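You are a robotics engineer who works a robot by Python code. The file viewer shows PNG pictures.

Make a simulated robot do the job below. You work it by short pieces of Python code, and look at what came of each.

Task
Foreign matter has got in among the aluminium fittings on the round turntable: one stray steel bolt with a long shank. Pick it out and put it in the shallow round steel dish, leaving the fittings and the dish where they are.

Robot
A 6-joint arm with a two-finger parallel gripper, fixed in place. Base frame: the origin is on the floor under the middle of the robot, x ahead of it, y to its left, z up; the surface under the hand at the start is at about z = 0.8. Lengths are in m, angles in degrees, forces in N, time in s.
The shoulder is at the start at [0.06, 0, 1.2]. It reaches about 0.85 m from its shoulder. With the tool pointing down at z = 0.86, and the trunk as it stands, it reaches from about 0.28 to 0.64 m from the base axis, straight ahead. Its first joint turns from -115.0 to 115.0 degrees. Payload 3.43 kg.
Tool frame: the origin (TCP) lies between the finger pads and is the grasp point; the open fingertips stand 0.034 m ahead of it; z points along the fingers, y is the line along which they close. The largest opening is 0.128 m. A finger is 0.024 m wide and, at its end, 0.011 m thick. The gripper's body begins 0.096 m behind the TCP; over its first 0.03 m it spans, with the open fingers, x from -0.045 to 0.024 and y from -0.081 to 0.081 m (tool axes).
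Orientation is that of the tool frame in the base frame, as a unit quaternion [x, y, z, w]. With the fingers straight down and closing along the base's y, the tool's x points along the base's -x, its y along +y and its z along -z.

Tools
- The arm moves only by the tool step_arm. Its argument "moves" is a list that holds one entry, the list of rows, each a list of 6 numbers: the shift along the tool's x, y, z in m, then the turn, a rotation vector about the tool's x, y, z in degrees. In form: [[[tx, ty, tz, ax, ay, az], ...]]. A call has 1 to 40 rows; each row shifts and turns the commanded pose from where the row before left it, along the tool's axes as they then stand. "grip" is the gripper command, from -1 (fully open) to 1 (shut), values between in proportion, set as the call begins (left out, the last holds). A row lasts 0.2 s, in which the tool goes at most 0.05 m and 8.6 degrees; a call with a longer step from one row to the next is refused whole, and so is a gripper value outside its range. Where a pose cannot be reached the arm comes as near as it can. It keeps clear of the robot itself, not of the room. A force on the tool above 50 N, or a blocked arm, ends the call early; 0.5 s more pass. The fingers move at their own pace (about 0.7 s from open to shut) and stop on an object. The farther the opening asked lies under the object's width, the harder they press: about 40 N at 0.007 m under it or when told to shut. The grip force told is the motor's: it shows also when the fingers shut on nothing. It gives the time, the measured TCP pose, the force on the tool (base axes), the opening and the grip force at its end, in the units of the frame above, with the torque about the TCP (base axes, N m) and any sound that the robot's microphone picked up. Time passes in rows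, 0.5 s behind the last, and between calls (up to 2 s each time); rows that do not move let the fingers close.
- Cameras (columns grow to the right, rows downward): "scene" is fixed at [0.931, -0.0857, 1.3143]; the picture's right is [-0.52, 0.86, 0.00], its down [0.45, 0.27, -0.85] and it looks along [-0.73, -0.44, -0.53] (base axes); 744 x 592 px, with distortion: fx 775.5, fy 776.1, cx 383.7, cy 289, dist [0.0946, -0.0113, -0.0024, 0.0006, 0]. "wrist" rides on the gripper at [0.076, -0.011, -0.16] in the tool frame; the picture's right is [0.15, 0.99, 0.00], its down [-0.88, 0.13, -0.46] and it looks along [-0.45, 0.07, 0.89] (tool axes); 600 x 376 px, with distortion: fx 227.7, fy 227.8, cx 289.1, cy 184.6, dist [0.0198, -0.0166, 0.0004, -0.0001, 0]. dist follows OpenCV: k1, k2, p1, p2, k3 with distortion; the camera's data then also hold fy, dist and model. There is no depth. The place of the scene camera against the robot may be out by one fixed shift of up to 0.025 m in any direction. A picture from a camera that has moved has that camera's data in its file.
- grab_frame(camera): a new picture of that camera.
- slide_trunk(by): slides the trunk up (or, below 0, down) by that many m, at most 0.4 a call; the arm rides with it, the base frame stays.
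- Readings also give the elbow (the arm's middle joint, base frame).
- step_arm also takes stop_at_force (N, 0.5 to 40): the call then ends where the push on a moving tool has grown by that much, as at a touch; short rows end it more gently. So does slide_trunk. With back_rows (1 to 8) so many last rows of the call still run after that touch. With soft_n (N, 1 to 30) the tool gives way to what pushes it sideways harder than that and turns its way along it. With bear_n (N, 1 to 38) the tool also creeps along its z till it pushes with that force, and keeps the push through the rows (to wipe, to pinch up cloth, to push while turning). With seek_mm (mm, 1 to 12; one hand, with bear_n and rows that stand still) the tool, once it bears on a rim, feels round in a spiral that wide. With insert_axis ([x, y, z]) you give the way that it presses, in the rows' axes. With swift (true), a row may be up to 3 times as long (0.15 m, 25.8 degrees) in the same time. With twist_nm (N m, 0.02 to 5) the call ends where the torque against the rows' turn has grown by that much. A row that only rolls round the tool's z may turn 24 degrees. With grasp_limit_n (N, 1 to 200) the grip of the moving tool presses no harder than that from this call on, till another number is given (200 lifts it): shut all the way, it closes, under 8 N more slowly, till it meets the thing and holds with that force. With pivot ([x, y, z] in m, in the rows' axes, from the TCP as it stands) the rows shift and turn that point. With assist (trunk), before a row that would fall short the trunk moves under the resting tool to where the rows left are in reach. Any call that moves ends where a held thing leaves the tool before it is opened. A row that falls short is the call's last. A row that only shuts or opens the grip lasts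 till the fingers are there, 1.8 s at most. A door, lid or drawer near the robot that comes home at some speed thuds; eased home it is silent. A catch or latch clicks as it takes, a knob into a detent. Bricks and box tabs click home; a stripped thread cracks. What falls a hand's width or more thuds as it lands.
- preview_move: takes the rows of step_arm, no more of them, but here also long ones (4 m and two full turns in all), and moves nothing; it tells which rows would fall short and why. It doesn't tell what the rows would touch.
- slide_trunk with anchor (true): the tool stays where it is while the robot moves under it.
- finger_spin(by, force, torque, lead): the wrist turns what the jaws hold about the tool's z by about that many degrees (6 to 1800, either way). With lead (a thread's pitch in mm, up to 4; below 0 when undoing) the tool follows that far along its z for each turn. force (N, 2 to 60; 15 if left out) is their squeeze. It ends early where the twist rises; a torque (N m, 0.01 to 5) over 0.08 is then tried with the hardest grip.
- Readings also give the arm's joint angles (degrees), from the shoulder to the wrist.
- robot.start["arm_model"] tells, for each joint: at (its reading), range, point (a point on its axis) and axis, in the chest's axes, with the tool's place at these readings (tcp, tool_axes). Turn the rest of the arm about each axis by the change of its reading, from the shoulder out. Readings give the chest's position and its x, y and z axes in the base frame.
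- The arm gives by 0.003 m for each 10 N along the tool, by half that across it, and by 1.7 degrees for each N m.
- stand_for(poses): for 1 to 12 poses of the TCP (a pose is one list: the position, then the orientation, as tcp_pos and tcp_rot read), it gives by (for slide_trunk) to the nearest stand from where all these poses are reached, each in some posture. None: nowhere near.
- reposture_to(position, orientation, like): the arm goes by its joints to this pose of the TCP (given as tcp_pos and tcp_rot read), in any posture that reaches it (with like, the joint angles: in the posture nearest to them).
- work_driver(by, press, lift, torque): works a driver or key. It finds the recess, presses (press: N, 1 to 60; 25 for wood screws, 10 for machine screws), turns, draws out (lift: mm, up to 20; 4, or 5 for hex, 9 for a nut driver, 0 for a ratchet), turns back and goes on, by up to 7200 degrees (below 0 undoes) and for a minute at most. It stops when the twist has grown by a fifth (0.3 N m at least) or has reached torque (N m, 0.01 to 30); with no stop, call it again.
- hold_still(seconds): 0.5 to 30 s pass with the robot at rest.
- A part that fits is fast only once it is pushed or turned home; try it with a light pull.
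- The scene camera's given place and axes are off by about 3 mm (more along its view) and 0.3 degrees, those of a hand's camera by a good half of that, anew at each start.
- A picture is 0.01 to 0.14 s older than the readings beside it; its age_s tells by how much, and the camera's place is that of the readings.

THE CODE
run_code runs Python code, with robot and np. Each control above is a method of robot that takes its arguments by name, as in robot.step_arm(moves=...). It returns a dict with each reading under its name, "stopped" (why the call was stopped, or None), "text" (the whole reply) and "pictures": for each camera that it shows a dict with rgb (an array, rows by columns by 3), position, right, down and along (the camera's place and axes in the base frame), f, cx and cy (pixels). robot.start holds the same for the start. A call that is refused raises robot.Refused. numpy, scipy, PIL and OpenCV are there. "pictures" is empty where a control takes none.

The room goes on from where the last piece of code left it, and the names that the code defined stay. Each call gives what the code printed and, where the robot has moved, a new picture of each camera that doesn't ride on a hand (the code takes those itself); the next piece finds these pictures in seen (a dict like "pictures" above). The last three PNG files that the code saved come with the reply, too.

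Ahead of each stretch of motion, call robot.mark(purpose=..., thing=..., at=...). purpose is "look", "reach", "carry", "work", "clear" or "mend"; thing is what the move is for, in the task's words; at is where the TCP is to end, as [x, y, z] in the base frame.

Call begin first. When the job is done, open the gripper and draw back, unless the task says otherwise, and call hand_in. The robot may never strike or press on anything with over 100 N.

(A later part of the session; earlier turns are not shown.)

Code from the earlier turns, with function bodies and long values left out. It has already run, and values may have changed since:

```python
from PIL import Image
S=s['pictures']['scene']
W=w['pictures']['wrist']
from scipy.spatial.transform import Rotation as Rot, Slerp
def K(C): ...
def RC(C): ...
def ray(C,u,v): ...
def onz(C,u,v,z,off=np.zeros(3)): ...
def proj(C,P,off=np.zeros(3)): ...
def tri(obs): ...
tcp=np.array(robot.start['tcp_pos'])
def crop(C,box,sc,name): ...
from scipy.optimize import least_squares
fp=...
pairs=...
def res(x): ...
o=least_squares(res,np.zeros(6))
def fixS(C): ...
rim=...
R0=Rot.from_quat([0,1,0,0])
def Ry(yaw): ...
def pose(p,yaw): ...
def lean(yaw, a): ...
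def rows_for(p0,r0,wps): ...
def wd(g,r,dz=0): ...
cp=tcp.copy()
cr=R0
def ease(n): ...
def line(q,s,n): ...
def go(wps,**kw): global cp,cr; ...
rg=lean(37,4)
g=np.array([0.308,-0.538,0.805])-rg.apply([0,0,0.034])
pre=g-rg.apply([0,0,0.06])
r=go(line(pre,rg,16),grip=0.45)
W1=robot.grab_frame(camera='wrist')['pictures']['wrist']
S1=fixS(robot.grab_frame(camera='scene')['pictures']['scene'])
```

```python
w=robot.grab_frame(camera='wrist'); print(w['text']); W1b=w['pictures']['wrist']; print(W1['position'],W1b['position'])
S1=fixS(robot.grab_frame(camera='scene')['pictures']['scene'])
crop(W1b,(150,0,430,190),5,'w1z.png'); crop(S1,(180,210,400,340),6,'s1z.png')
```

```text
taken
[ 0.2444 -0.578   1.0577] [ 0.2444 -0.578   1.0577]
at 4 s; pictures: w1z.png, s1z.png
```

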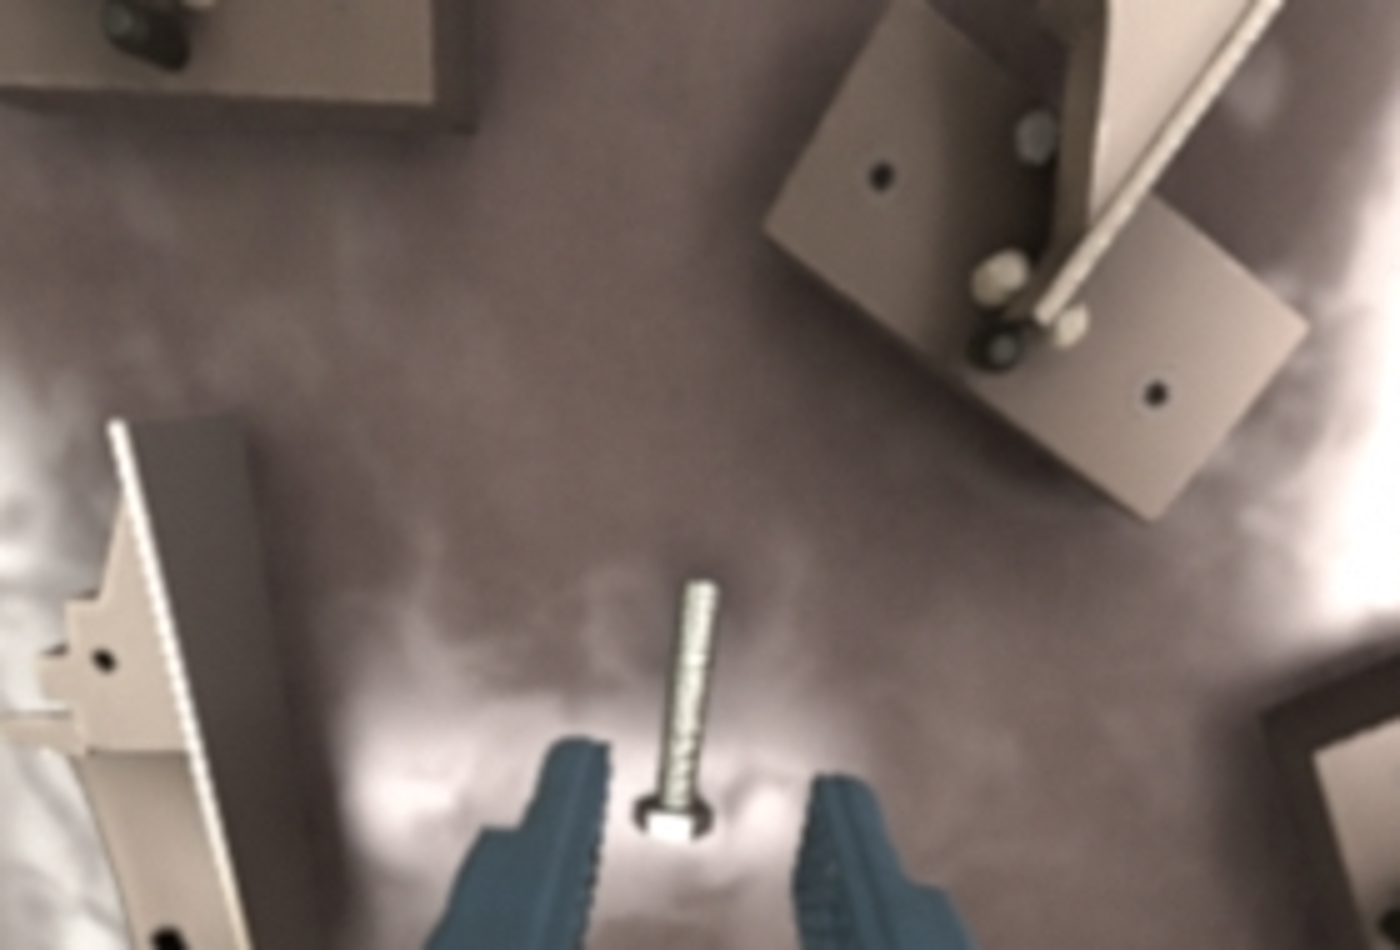

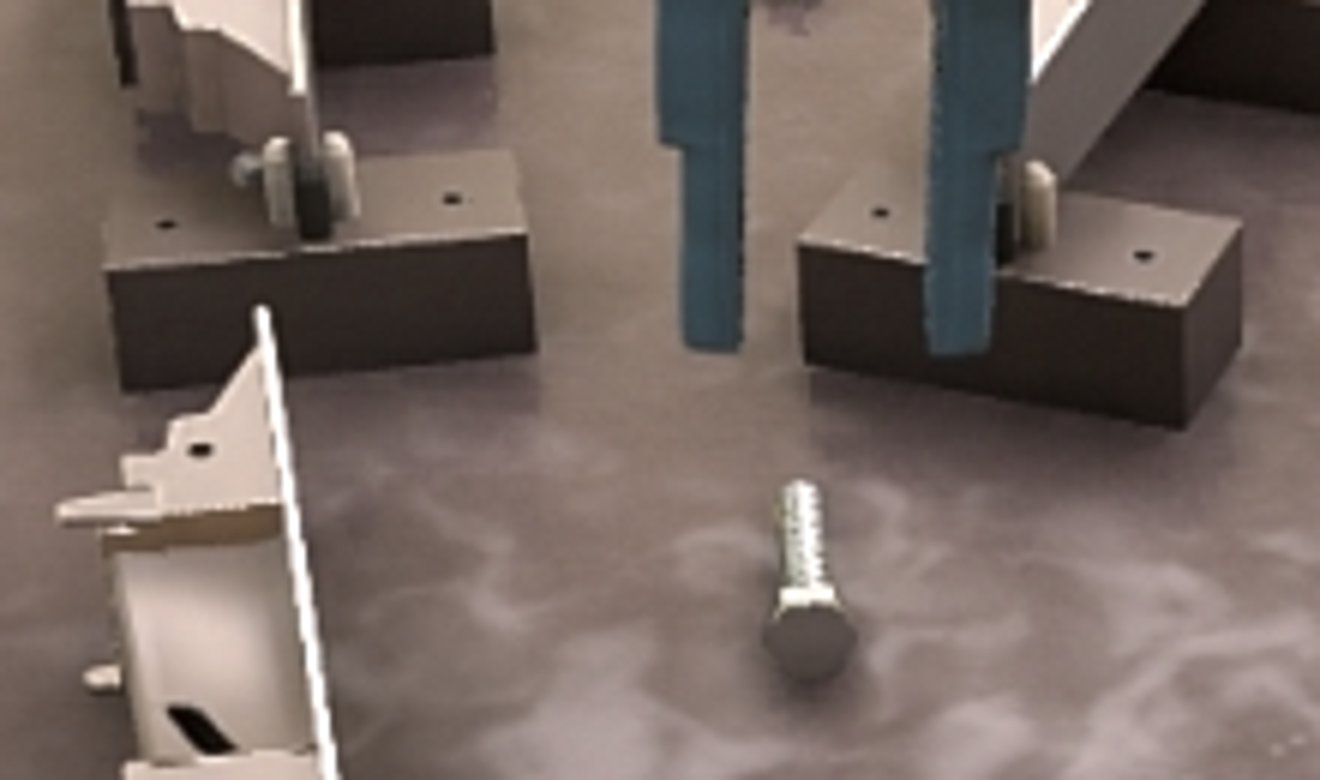

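```python
sw=lambda x,y:(150+x/5-.5,y/5-.5); ss=lambda x,y:(180+x/6-.5,210+y/6-.5)
feat={k:{'S':a,'W0':b} for k,(a,b) in pairs.items()}
feat['fitB far'].update(S=ss(261,309),W1=sw(116,422)); feat['holeB'].update(S=ss(200,449),W1=sw(104,660))
feat.update({'h4':dict(S=ss(880,212),W1=sw(881,176)),'h5':dict(S=ss(1143,255),W1=sw(1156,394)),
'c1':dict(S=ss(798,242),W1=sw(763,228)),'c2':dict(S=ss(1183,306),W1=sw(1151,522)),'c3':dict(S=ss(1243,222),W1=sw(1311,326)),
'c4':dict(S=ss(527,232),W1=sw(432,104)),'c4b':dict(S=ss(537,351),W1=sw(475,131)),
'headtop':dict(S=ss(807,596),W1=sw(671,827)),'tiptop':dict(S=ss(800,481),W1=sw(702,581))})
p1=np.array(r['tcp_pos']);r1=Rot.from_quat(r['tcp_rot'])
fpS=fp+[(p1+r1.apply([-0.012,-0.01735,0.034]),ss(741,352)),(p1+r1.apply([-0.012,0.01735,0.034]),ss(927,355))]
names=list(feat)
def adj(C,dp,dr):
    C=dict(C);C['position']=np.array(C['position'])+dp;M=Rot.from_rotvec(dr).as_matrix()
    for k in('right','down','along'): C[k]=M@C[k]
    return C
def cams(x): return {'S':adj(S,x[:3],x[3:6]),'W0':adj(W,R0.apply(x[6:9]),R0.apply(x[9:12])),'W1':adj(W1b,r1.apply(x[6:9]),r1.apply(x[9:12]))}
x0=np.r_[o.x,np.zeros(6)];c0=cams(x0)
P0=[tri([(c0[c]['position'],ray(c0[c],*uv)) for c,uv in feat[k].items()])[0] for k in names]
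def res2(x):
    c=cams(x);rr=[]
    for i,k in enumerate(names):
        for cn,uv in feat[k].items(): rr+=list((proj(c[cn],x[12+3*i:15+3*i])[0]-uv)/0.5)
    for P,uv in fpS: rr+=list((proj(c['S'],P)[0]-uv)/1.2)
    rr+=list((proj(c['W0'],[0.416,-0.2729,1.1146])[0]-(218.3,140.5))/1.)+list((proj(c['W0'],[0.416,-0.1449,1.1146])[0]-(362.5,161.5))/1.)
    rr+=list(x[:3]/0.02)+list(x[3:6]/np.radians(.3))+list(x[6:9]/0.002)+list(x[9:12]/np.radians(.2))
    return rr
o2=least_squares(res2,np.r_[x0,np.ravel(P0)],x_scale=0.001);print(o2.x[:12],np.abs(o2.fun).max())
for i,k in enumerate(names): print(k,P0[i],o2.x[12+3*i:15+3*i])
c=cams(o2.x);PP={k:o2.x[12+3*i:15+3*i] for i,k in enumerate(names)}
for k,b in(('c1',ss(805,362)),('c2',ss(1184,429)),('c3',ss(1242,344))): print(tri([(PP[k],np.array([0,0,1.])),(c['S']['position'],ray(c['S'],*b))]))
for z in(0.80,0.803):
    a=onz(c['W1'],*sw(701,581),z+0.005);b=onz(c['W1'],*sw(673,817),z+0.008);print(a,b,np.linalg.norm(b-a),np.degrees(np.arctan2(*(b-a)[[1,0]])))
```

```text
[-0.0051  0.016  -0.      0.0009 -0.0056  0.0007 -0.0003 -0.0003  0.0011
  0.0016 -0.001  -0.001 ] 1.6747423559463452
fitA far tip [ 0.3553 -0.3757  0.8482] [ 0.3562 -0.3774  0.8449]
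fitA near tip [ 0.485  -0.2449  0.8302] [ 0.4864 -0.2458  0.8275]
fitB far [ 0.3342 -0.6502  0.8484] [ 0.3361 -0.6525  0.8455]
fitB near [ 0.4673 -0.5153  0.836 ] [ 0.469  -0.518   0.8325]
hole1 [ 0.3184 -0.2585  0.8344] [ 0.3191 -0.2596  0.8311]
hole2 [ 0.2745 -0.2984  0.834 ] [ 0.2749 -0.2999  0.8302]
hole3 [ 0.4586 -0.203   0.8343] [ 0.4597 -0.2036  0.8316]
holeA [ 0.3965 -0.3564  0.8442] [ 0.3976 -0.3579  0.8411]
holeB [ 0.375  -0.6308  0.8438] [ 0.3771 -0.6326  0.8412]
h4 [ 0.2152 -0.5849  0.8338] [ 0.2166 -0.5864  0.8302]
h5 [ 0.2024 -0.5269  0.8336] [ 0.2038 -0.528   0.8305]
c1 [ 0.2338 -0.5933  0.8331] [ 0.2353 -0.5948  0.8294]
c2 [ 0.215  -0.5095  0.8325] [ 0.2165 -0.5105  0.8296]
c3 [ 0.1778 -0.5173  0.8324] [ 0.1791 -0.5183  0.8294]
c4 [ 0.2603 -0.6441  0.8338] [ 0.262  -0.6463  0.8297]
c4b [ 0.26   -0.6446  0.8043] [ 0.2618 -0.6468  0.8   ]
headtop [ 0.3269 -0.5253  0.8192] [ 0.3291 -0.5261  0.8164]
tiptop [ 0.285  -0.5578  0.8124] [ 0.2869 -0.5589  0.8091]
(array([ 0.2353, -0.5948,  0.7998]), [np.float64(2.12093980065299e-06), np.float64(2.120939800603351e-06)])
(array([ 0.2165, -0.5104,  0.7997]), [np.float64(1.3587744225977561e-05), np.float64(1.3587744225983246e-05)])
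(array([ 0.1792, -0.5184,  0.7991]), [np.float64(0.00013568839724865605), np.float64(0.00013568839724861892)])
[ 0.288  -0.5589  0.805 ] [ 0.3298 -0.5256  0.808 ] 0.053605108279870015 38.55334356707269
[ 0.2874 -0.5592  0.808 ] [ 0.3288 -0.5262  0.811 ] 0.05295385410649509 38.55518921139017
at 4 s; pictures: none, as the robot has not moved
```

```python
rg=lean(38.5,3.5); g=np.array([0.3105,-0.5405,0.8035])-rg.apply([0,0,0.034])
robot.mark(purpose='reach',thing='stray steel bolt',at=list(map(float,g)))
r=go(line(g,rg,7))
def fixS(C): return adj(C,o2.x[:3],o2.x[3:6])
W2=robot.grab_frame(camera='wrist')['pictures']['wrist']; S2=fixS(robot.grab_frame(camera='scene')['pictures']['scene'])
print(np.array(r['tcp_pos'])+Rot.from_quat(r['tcp_rot']).apply([0,0,0.034]))
crop(W2,(220,90,360,230),6,'w2z.png'); crop(S2,(260,240,380,340),8,'s2z.png')
```

```text
time: 5.5
tcp_pos: [0.3099, -0.5395, 0.8384]
tcp_rot: [-0.328, 0.944, -0.03, 0.01]
force: [0.2, -0.4, -0.2]
torque: [-0.02, -0.01, 0.04]
grip_width: 0.0347
finger_force: 0.1
joint angles: [65.6, 81.1, 0.0, 39.3, 1.1, 56.0, -104.4]
elbow: [0.1839, -0.271, 1.2134]
joints allow a turn about the tool's z of: [270.0, -60.0]
trunk travel left (down, up): [-0.88, 0.11]
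chest position: [-0.0003, 0.0007, 1.1999]
chest axes: [[1.0, 0.0, 0.0], [0.0, 1.0, 0.0], [0.0, 0.0, 1.0]]
cmd [ 0.3092 -0.5389  0.8374] [-0.3295  0.9436 -0.0288  0.0101]
[ 0.3112 -0.5412  0.8045]
at 5 s; pictures: scene, w2z.png, s2z.png
```

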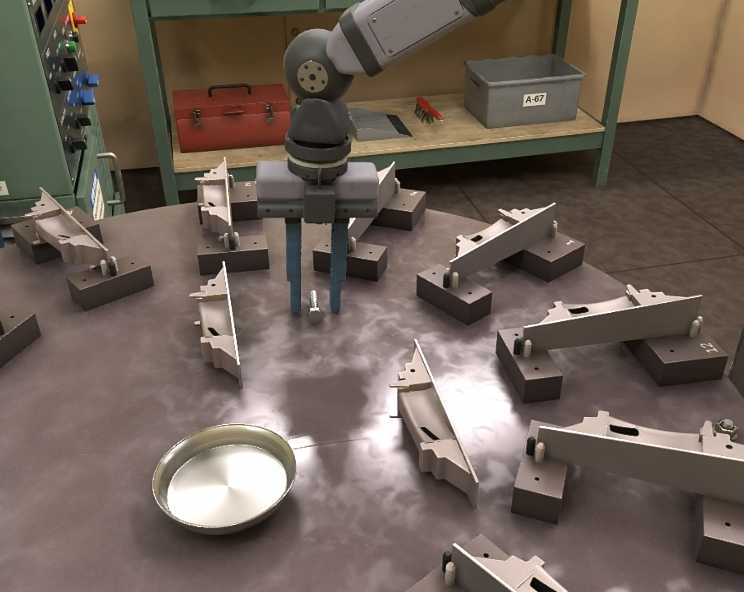

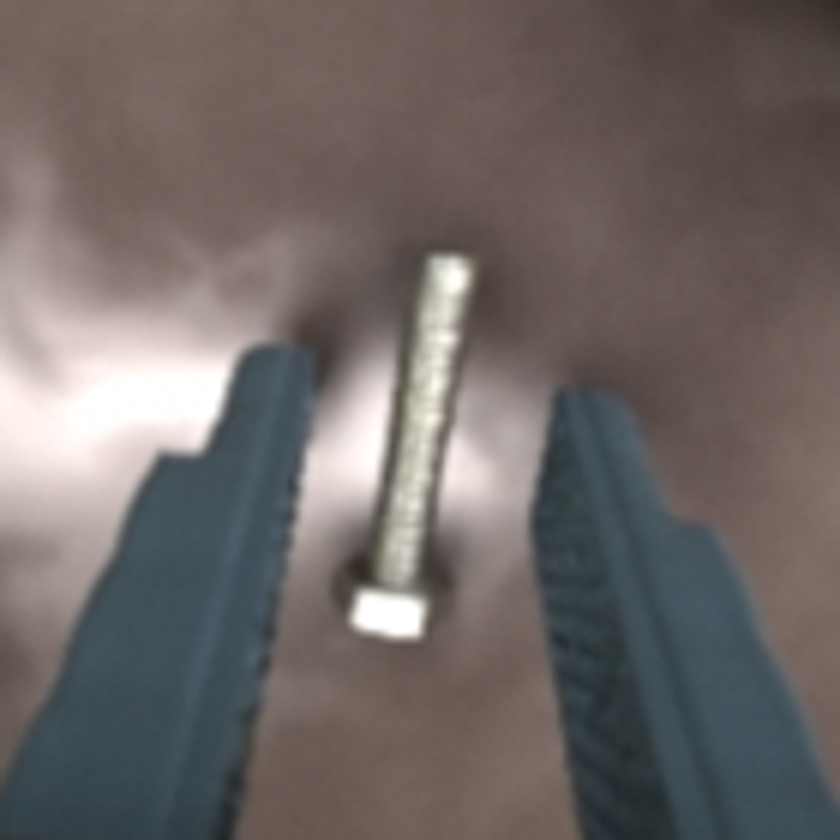

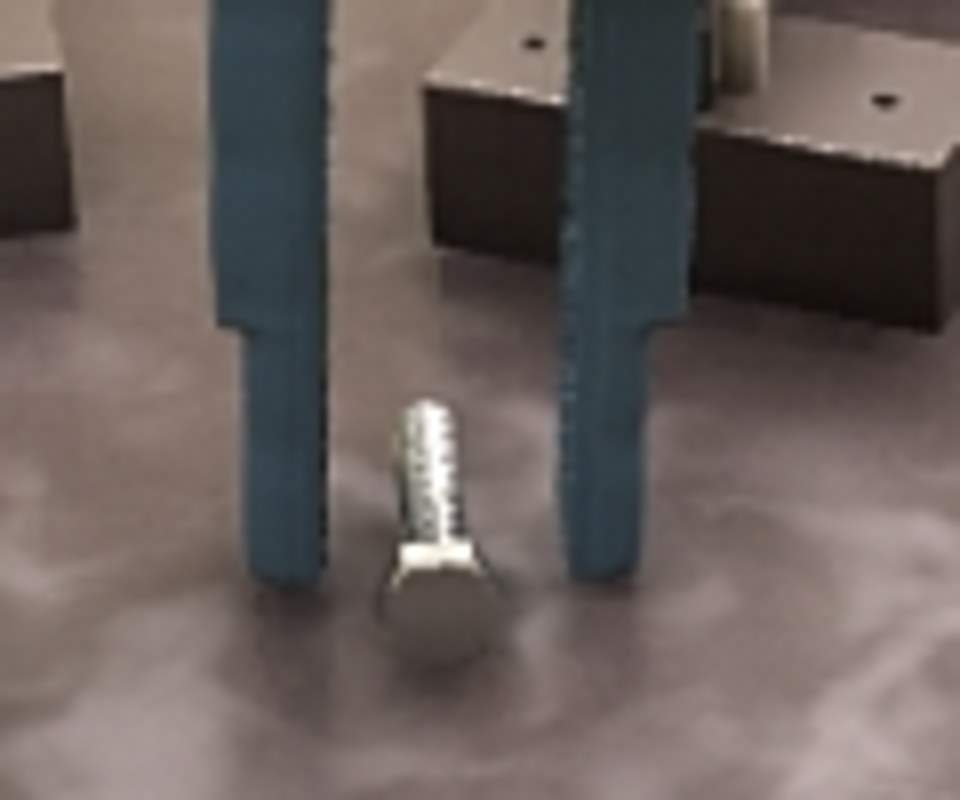

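```python
g=cp+[0,0,-0.002]
robot.mark(purpose='reach',thing='stray steel bolt',at=list(map(float,g)))
r=go([(g,rg)])
r=go([(g,rg)],grip=1,grasp_limit_n=30)
W3=robot.grab_frame(camera='wrist')['pictures']['wrist']; S3=fixS(robot.grab_frame(camera='scene')['pictures']['scene'])
pg=np.array(r['tcp_pos']);rgm=Rot.from_quat(r['tcp_rot']);print(pg+rgm.apply([0,0,0.034]))
crop(W3,(220,90,360,230),6,'w3z.png'); crop(S3,(260,240,380,340),8,'s3z.png'); crop(S3,(140,410,310,545),7,'dish.png')
```

```text
time: 6.1
tcp_pos: [0.3095, -0.5377, 0.8359]
tcp_rot: [-0.328, 0.944, -0.03, 0.01]
force: [0.1, 0.5, 0.5]
torque: [0.05, 0.0, -0.06]
grip_width: 0.0347
finger_force: 0.0
joint angles: [65.5, 81.5, 0.0, 38.9, 1.1, 56.1, -104.3]
elbow: [0.1826, -0.2714, 1.2079]
joints allow a turn about the tool's z of: [270.0, -60.0]
trunk travel left (down, up): [-0.88, 0.11]
chest position: [-0.0003, 0.0009, 1.1999]
chest axes: [[1.0, 0.0, 0.0], [0.0, 1.0, -0.0002], [0.0, 0.0002, 1.0]]
cmd [ 0.3092 -0.5389  0.8354] [-0.3295  0.9436 -0.0288  0.0101]
time: 7.4
tcp_pos: [0.3096, -0.5398, 0.8348]
tcp_rot: [-0.33, 0.943, -0.029, 0.011]
force: [0.7, -0.2, 0.3]
mean force: [0.19, 0.2, 0.65]
torque: [0.0, -0.01, 0.01]
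grip_width: 0.0085
finger_force: 29.4
joint angles: [65.5, 81.8, 0.0, 38.3, 1.1, 56.4, -104.7]
elbow: [0.1849, -0.2709, 1.2085]
joints allow a turn about the tool's z of: [270.0, -60.0]
trunk travel left (down, up): [-0.88, 0.11]
chest position: [-0.0003, 0.0007, 1.1998]
chest axes: [[1.0, 0.0, 0.0], [0.0, 1.0, 0.0], [0.0, 0.0, 1.0]]
cmd [ 0.3092 -0.5389  0.8354] [-0.3295  0.9436 -0.0288  0.0101]
[ 0.311  -0.5414  0.8009]
at 7 s; pictures: scene, w3z.png, s3z.png, dish.png
```

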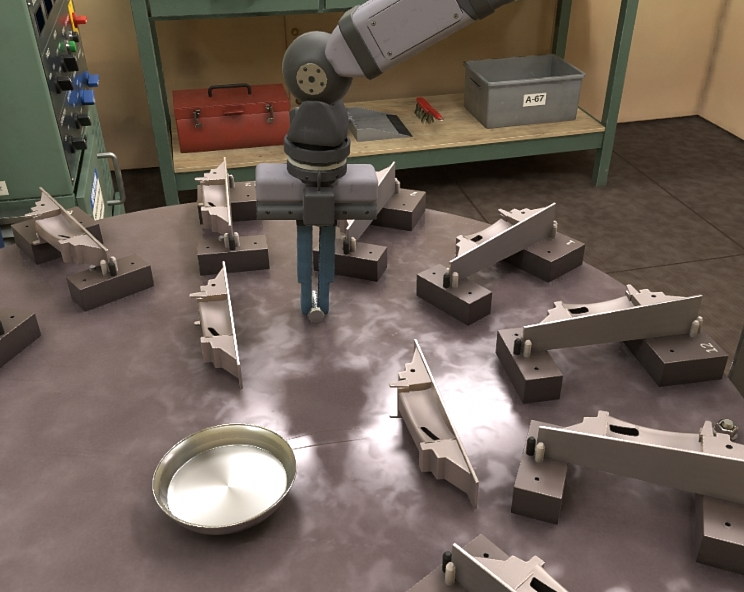

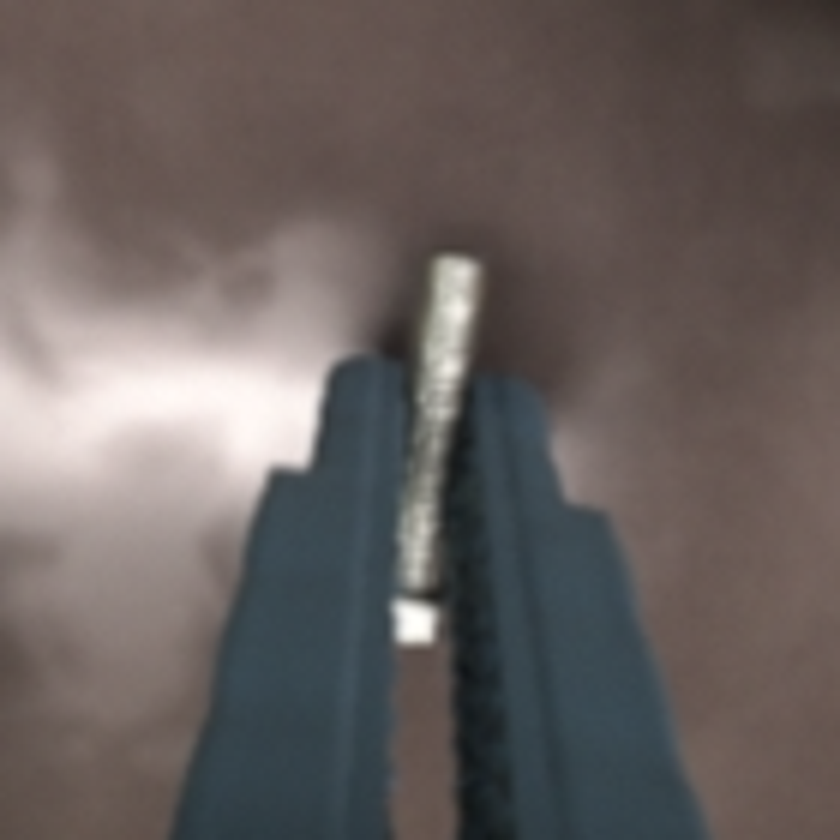

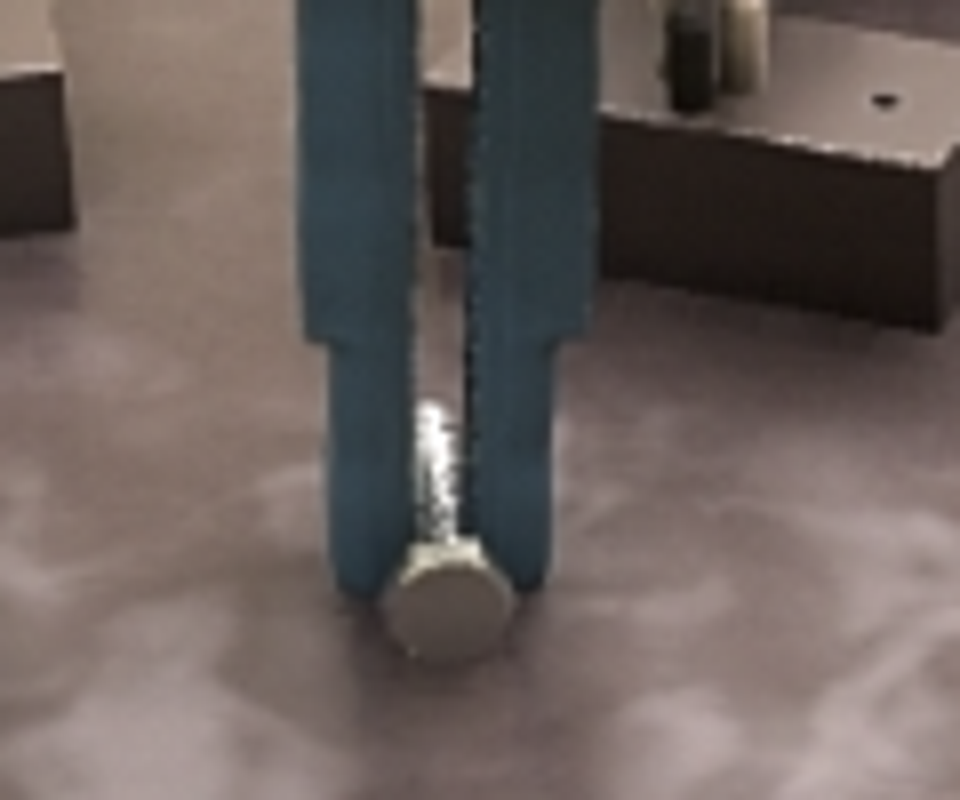

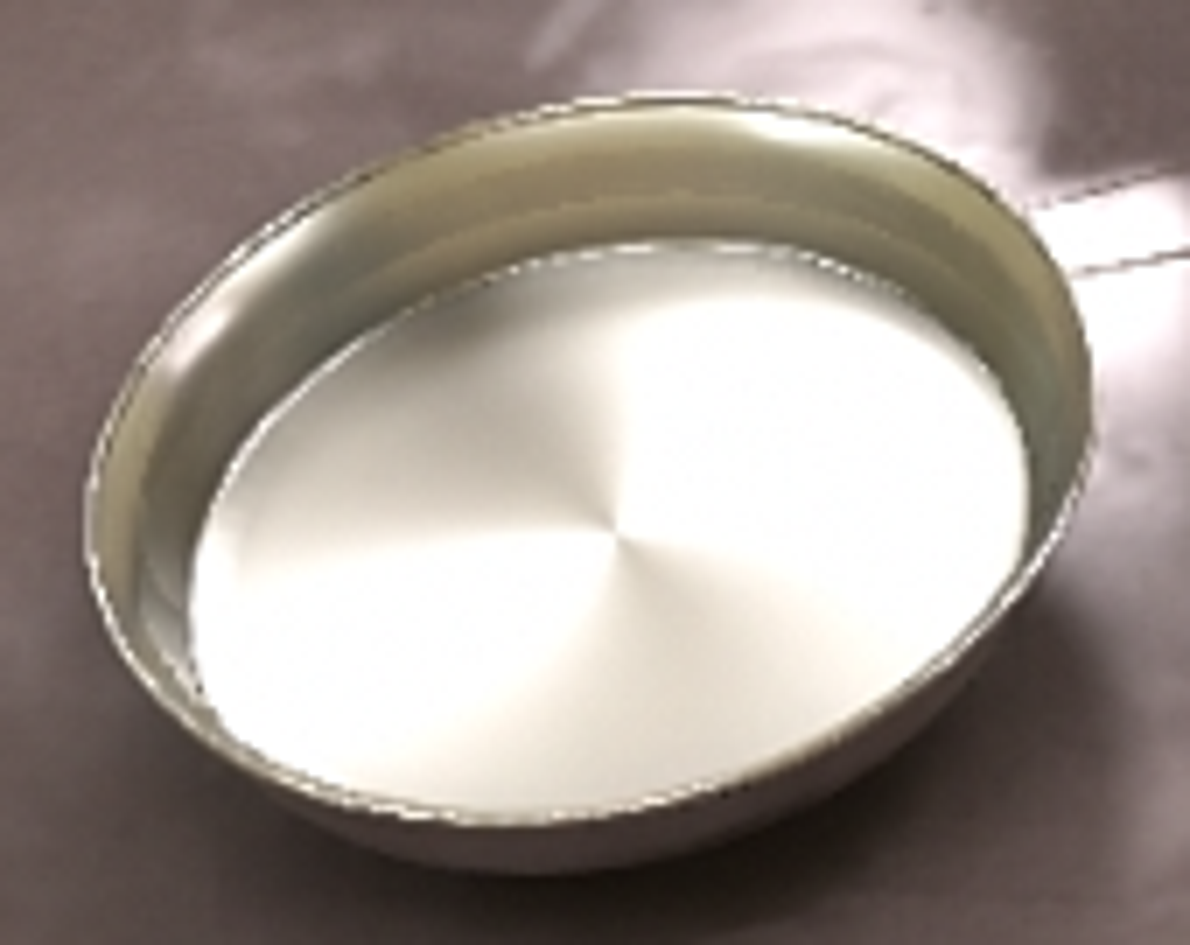

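```python
D=onz(S3,140+617/7-.5,410+535/7-.5,0.802);print(D)
for z in(0.82,0.825,0.83):
    P=np.array([onz(S3,*p,z) for p in rim]); print(z,least_squares(lambda c:np.linalg.norm(P[:,:2]-c[:2],axis=1)-c[2],[0.5,-0.4,0.05]).x)
rd=lean(46,20); rad=np.r_[D[:2]-[0.06,0],0]; rad/=np.linalg.norm(rad)
tipD=D-0.012*rad; tipD[2]=0.809
TIP=np.array([0,0,0.034])
gd=tipD-rd.apply(TIP); print(gd,wd(gd,rd))
t0=cp+cr.apply(TIP); t3=tipD+[0,0,0.045]
B=[t0,t0+[0,0,0.13],t3+[-0.04,-0.012,0.07],t3]
sl=Slerp([0,1],Rot.concatenate([cr,rd]))
wps=[]
for t in ease(16):
    tp=(1-t)**3*B[0]+3*t*(1-t)**2*B[1]+3*t*t*(1-t)*B[2]+t**3*B[3]; s=sl(min(1,t*t*(3-2*t)))
    wps.append((tp-s.apply(TIP),s)); print(tp,round(wd(*wps[-1]),3))
print(robot.preview_move(moves=[rows_for(cp,cr,wps+[(gd,rd)])])['text'])
```

```text
[ 0.5795 -0.4409  0.802 ]
0.82 [ 0.5797 -0.4402  0.0601]
0.825 [ 0.5832 -0.4365  0.0595]
0.83 [ 0.5867 -0.4327  0.0588]
[ 0.5619 -0.425   0.8409] 0.585201697816245
[ 0.3106 -0.5405  0.8058] 0.589
[ 0.3117 -0.54    0.8175] 0.587
[ 0.3158 -0.5382  0.834 ] 0.583
[ 0.3251 -0.5342  0.8527] 0.578
[ 0.341  -0.5273  0.8707] 0.572
[ 0.3639 -0.5175  0.886 ] 0.565
[ 0.3927 -0.5052  0.8969] 0.559
[ 0.4254 -0.4913  0.9028] 0.555
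[ 0.4591 -0.4771  0.9033] 0.554
[ 0.491  -0.4639  0.8993] 0.555
[ 0.5184 -0.4527  0.8917] 0.559
[ 0.5399 -0.4442  0.8819] 0.564
[ 0.5549 -0.4384  0.8717] 0.569
[ 0.5642 -0.4351  0.8627] 0.573
[ 0.5689 -0.4336  0.8563] 0.576
[ 0.5703 -0.4331  0.854 ] 0.577
every row is in reach
at 7 s; pictures: scene
```

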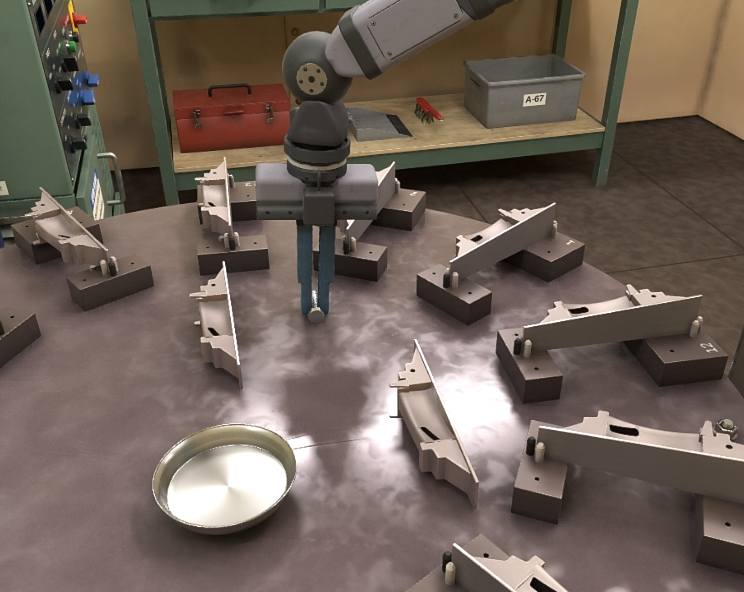

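```python
t3=tipD+[0,0,0.018]; B=[t0,t0+[0,0,0.13],t3+[-0.03,-0.01,0.10],t3]; wps=[]
for t in ease(17):
    tp=(1-t)**3*B[0]+3*t*(1-t)**2*B[1]+3*t*t*(1-t)*B[2]+t**3*B[3]; s=sl(min(1,t*t*(3-2*t)))
    wps.append((tp-s.apply(TIP),s))
robot.mark(purpose='carry',thing='stray steel bolt into the shallow round steel dish',at=list(map(float,gd)))
r=go(wps)
W4=robot.grab_frame(camera='wrist')['pictures']['wrist']; S4=fixS(robot.grab_frame(camera='scene')['pictures']['scene'])
print(np.array(r['tcp_pos'])+Rot.from_quat(r['tcp_rot']).apply(TIP))
crop(W4,(0,0,600,376),2,'w4.png'); crop(S4,(140,390,310,545),6,'dish.png')
```

```text
time: 9.5
tcp_pos: [0.4271, -0.4843, 0.9346]
tcp_rot: [-0.358, 0.928, -0.094, 0.037]
force: [0.6, -0.4, -0.9]
torque: [-0.02, 0.02, -0.02]
grip_width: 0.0
finger_force: 31.5
joint angles: [53.5, 62.5, 0.0, 58.5, 1.8, 47.5, -96.7]
elbow: [0.2258, -0.2266, 1.3058]
joints allow a turn about the tool's z of: [270.0, -70.0]
trunk travel left (down, up): [-0.88, 0.11]
chest position: [0.0001, 0.001, 1.2006]
chest axes: [[1.0, -0.0001, -0.0006], [0.0001, 1.0, -0.0003], [0.0006, 0.0003, 1.0]]
stopped in row 9: the held thing left the tool; the commanded pose is now the measured one
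cmd [ 0.4271 -0.4843  0.9346] [-0.3581  0.9282 -0.094   0.037 ]
[ 0.4317 -0.4893  0.9013]
at 9 s; pictures: scene, w4.png, dish.png
```

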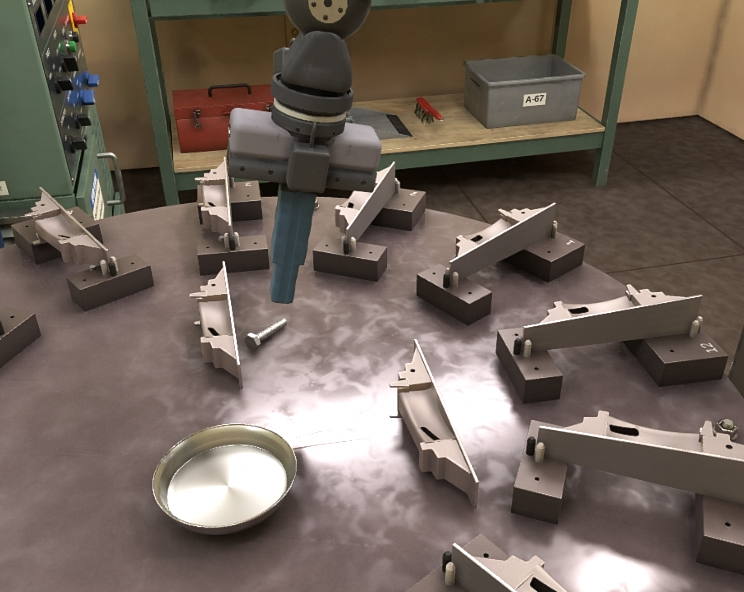

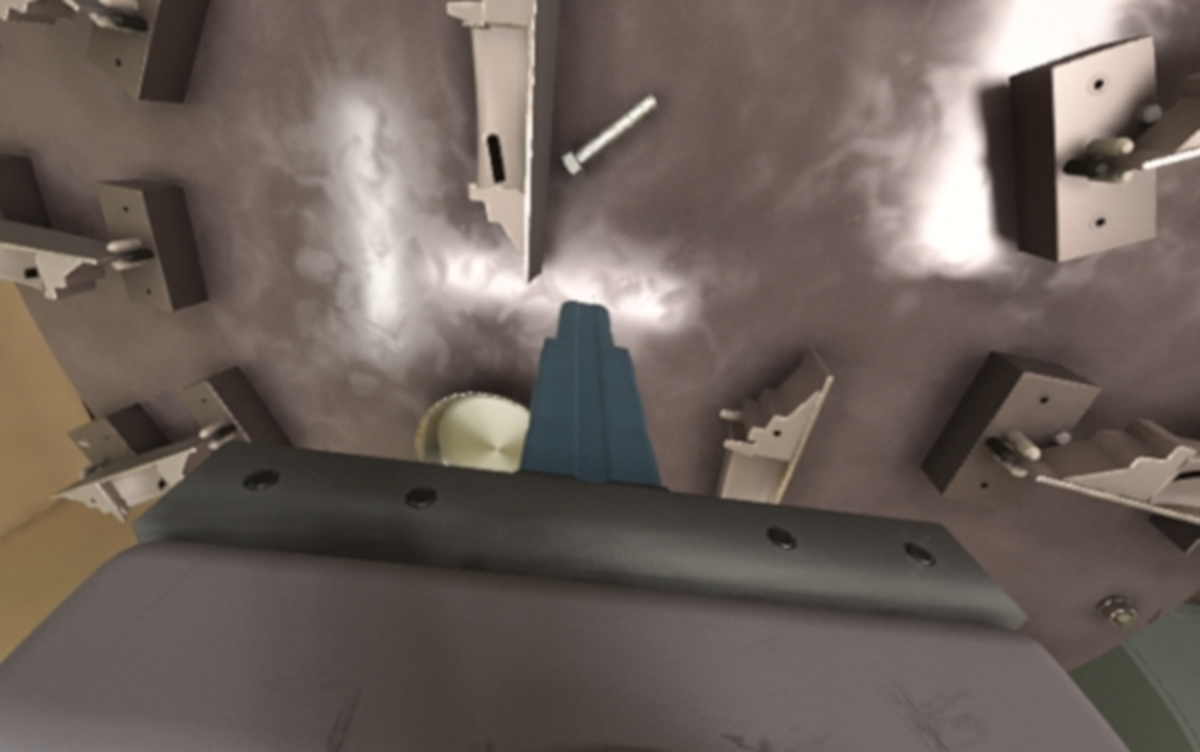

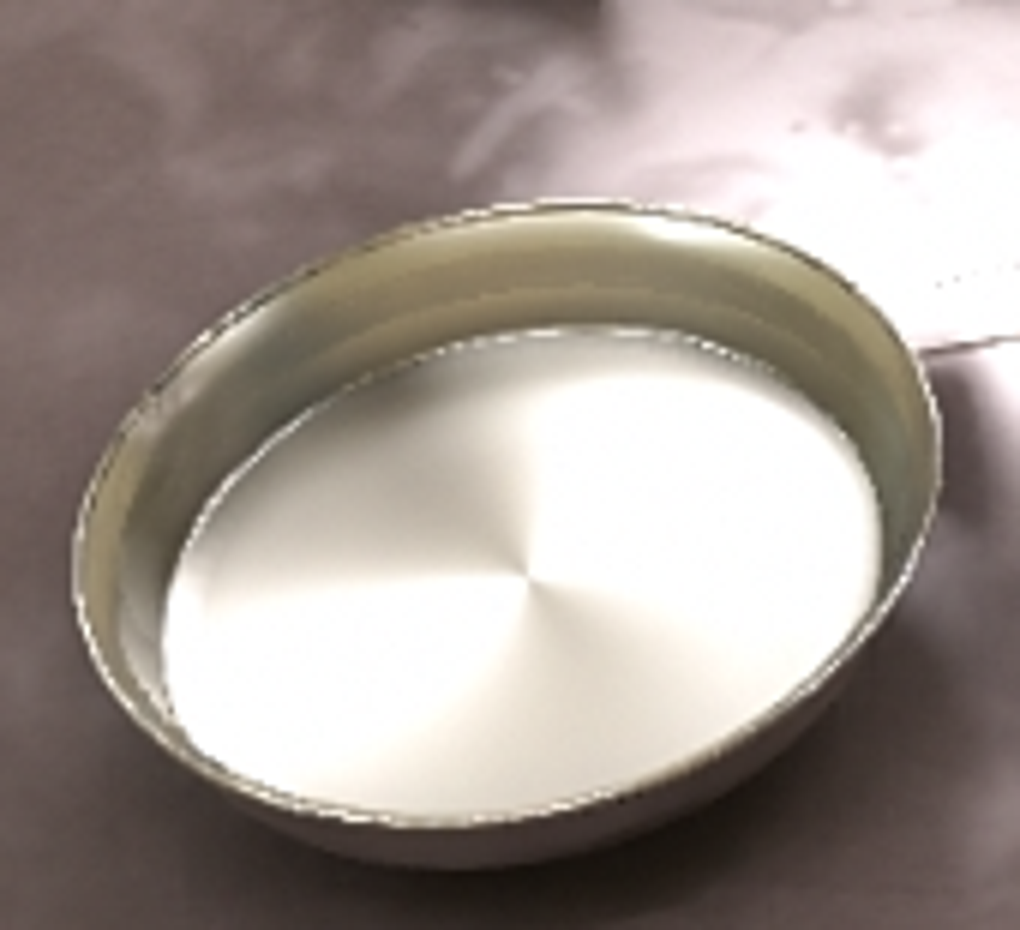

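```python
def fixW(C,rr): return adj(C,rr.apply(o2.x[6:9]),rr.apply(o2.x[9:12]))
W5=fixW(robot.grab_frame(camera='wrist')['pictures']['wrist'],cr); S5=fixS(robot.grab_frame(camera='scene')['pictures']['scene'])
crop(W5,(220,20,360,170),8,'w5.png'); crop(S5,(180,255,320,395),8,'s5.png')
d=np.abs(S5['rgb'].astype(int)-S['rgb'].astype(int)).clip(0,85).astype(np.uint8)*3
Image.fromarray(d).save('diff.png')
```

```text
at 9 s; pictures: w5.png, s5.png, diff.png
```

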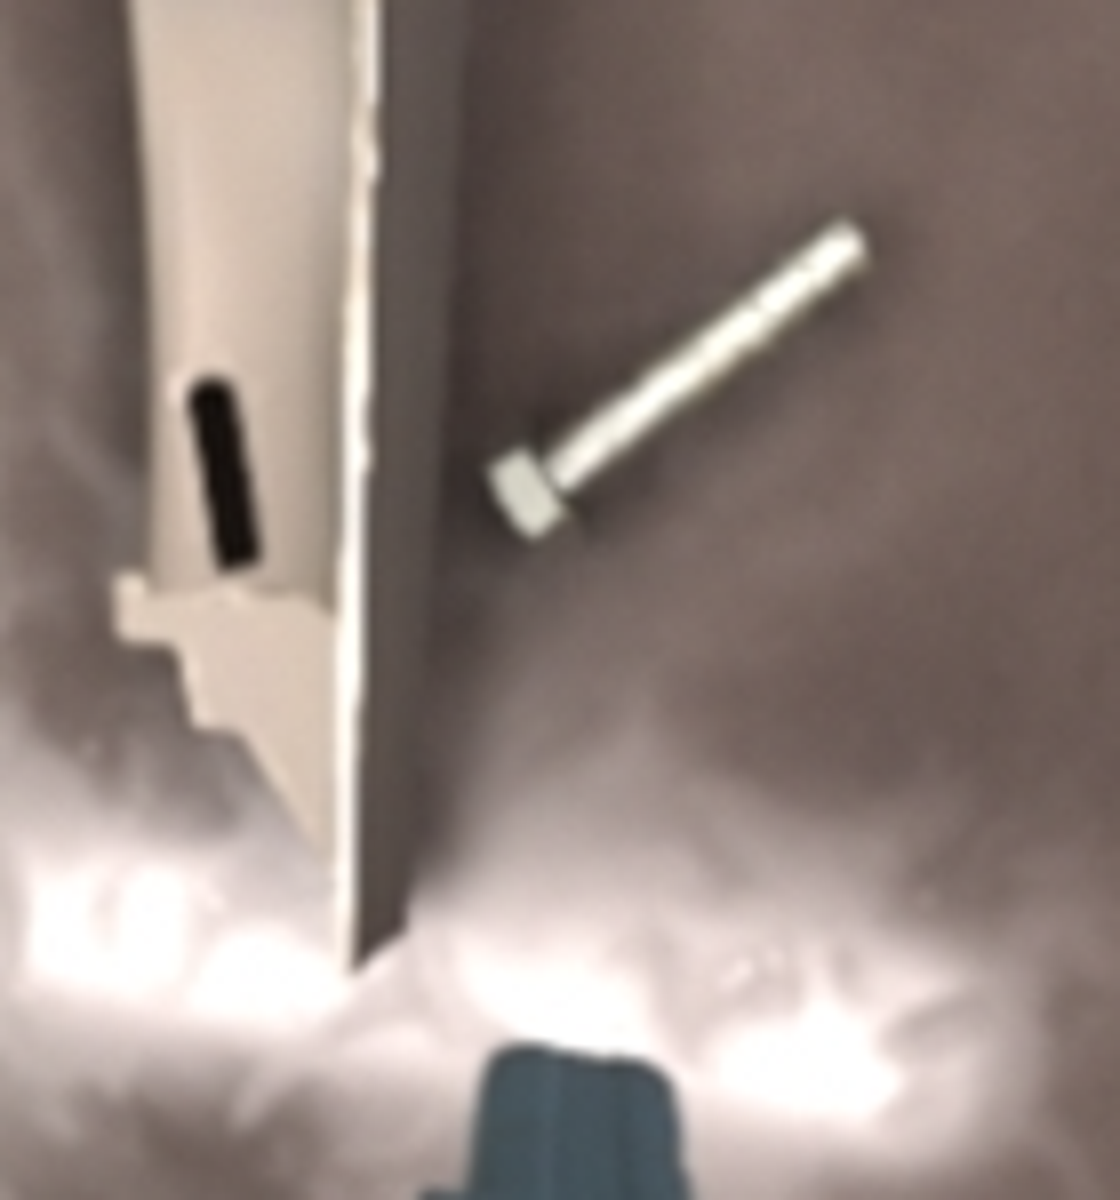

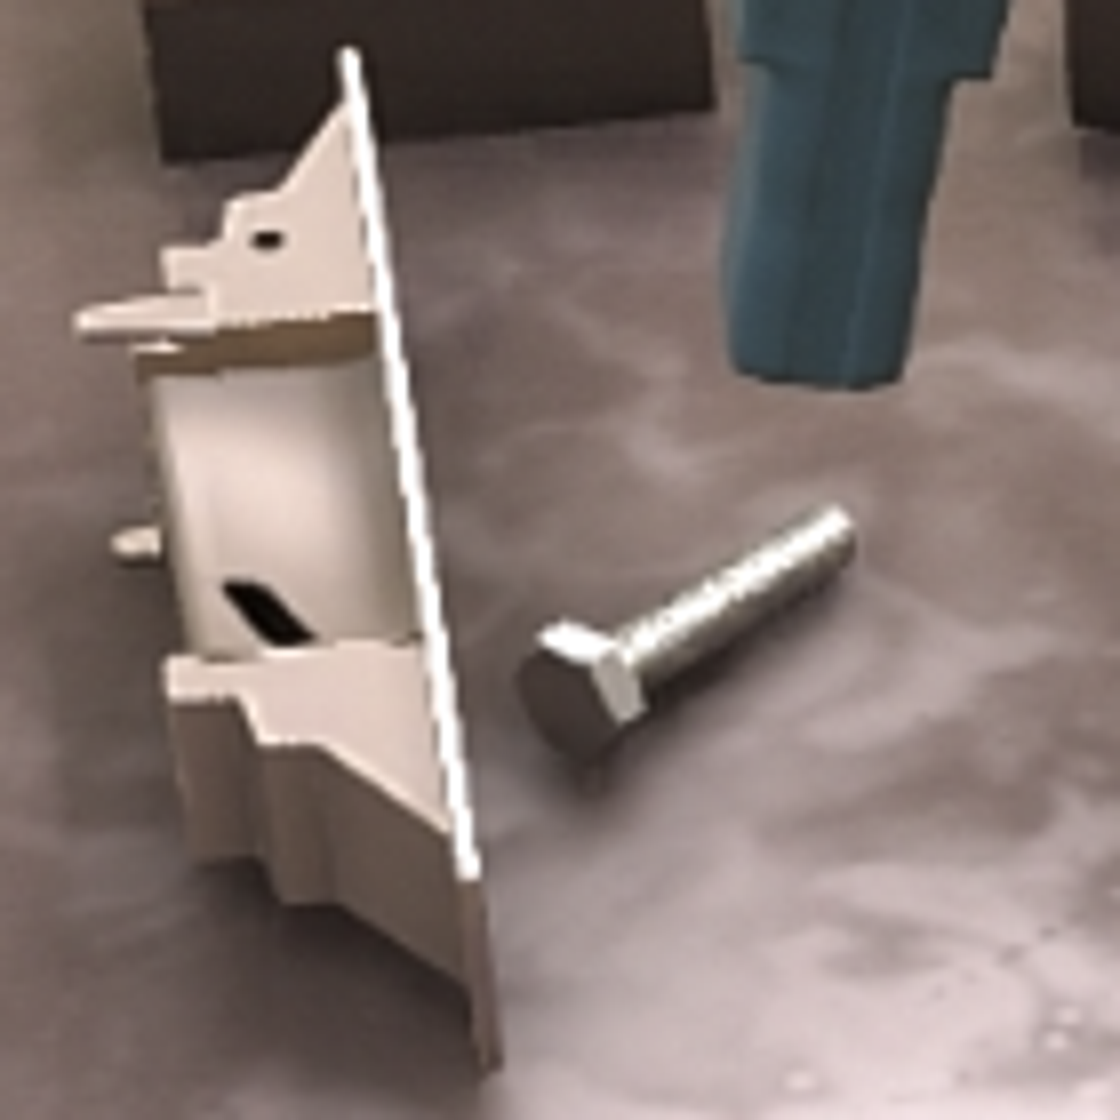

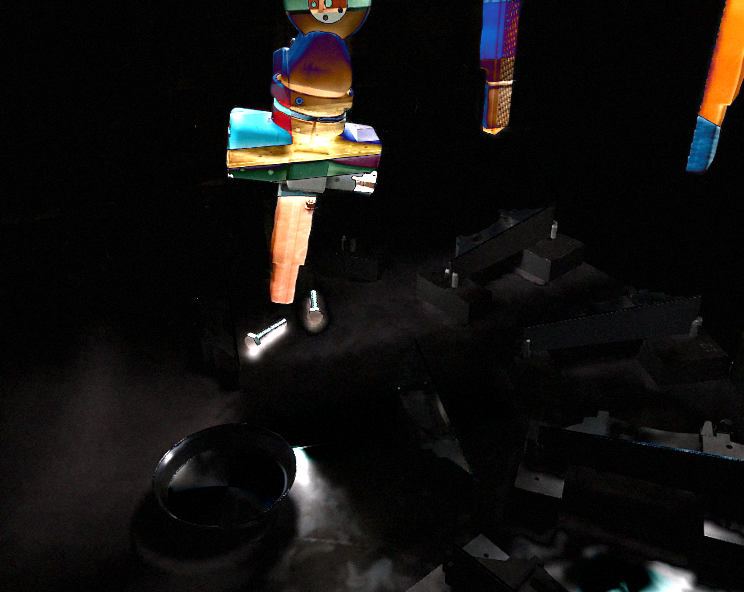

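```python
sw=lambda x,y:(220+x/8-.5,20+y/8-.5); ss=lambda x,y:(180+x/8-.5,255+y/8-.5)
ht=tri([(S5['position'],ray(S5,*ss(580,641))),(W5['position'],ray(W5,*sw(527,493)))]);tt=tri([(S5['position'],ray(S5,*ss(838,506))),(W5['position'],ray(W5,*sw(858,238)))])
print(ht,tt)
H=onz(W5,*sw(527,493),0.8163);T=onz(W5,*sw(858,238),0.809);print(H,T,np.degrees(np.arctan2(*(H-T)[[1,0]])),np.linalg.norm(H-T))
Hs=onz(S5,*ss(567,706),0.8085);Ts=onz(S5,*ss(836,535),0.8048);print(Hs,Ts,np.degrees(np.arctan2(*(Hs-Ts)[[1,0]])),np.linalg.norm(Hs-Ts))
a,b=PP['fitB far'][:2],PP['fitB near'][:2];u=(b-a)/np.linalg.norm(b-a);nB=np.array([-u[1],u[0]])
print('gap head',nB@(H[:2]-a),'tip',nB@(T[:2]-a))
# first grasp, checked afterwards
for P in([-0.012,-0.00425,0.034],[-0.012,-0.015,0.034],[-0.012,0.015,0.034]): print((proj(S3,pg+rgm.apply(P))[0]+.5-[260,240])*8)
for P in([-0.012,0,0.034],[-0.012,-0.011,0.034],[-0.012,0.011,0.034]): print((proj(S5,cp+cr.apply(P))[0]+.5-[180,255])*8)
crop(S,(470,80,530,140),16,'f1.png');crop(S,(675,115,735,175),16,'f2.png')
```

```text
(array([ 0.4067, -0.5549,  0.8169]), [np.float64(0.0006081033869311745), np.float64(0.0006081033869310259)]) (array([ 0.3538, -0.5514,  0.8095]), [np.float64(0.000317504745601852), np.float64(0.0003175047456016753)])
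[ 0.4071 -0.5555  0.8163] [ 0.354  -0.5518  0.809 ] -4.033237268960652 0.053802017593902074
[ 0.4105 -0.5542  0.8085] [ 0.3544 -0.5513  0.8048] -2.9336821968151963 0.0563366494479748
gap head 0.01762933541573952 tip 0.05809626422417257
[404.7468 599.3931]
[331.312 601.039]
[535.538  596.4638]
[807.2923 394.8537]
[715.9742 389.0295]
[897.8127 400.6275]
at 9 s; pictures: f1.png, f2.png
```

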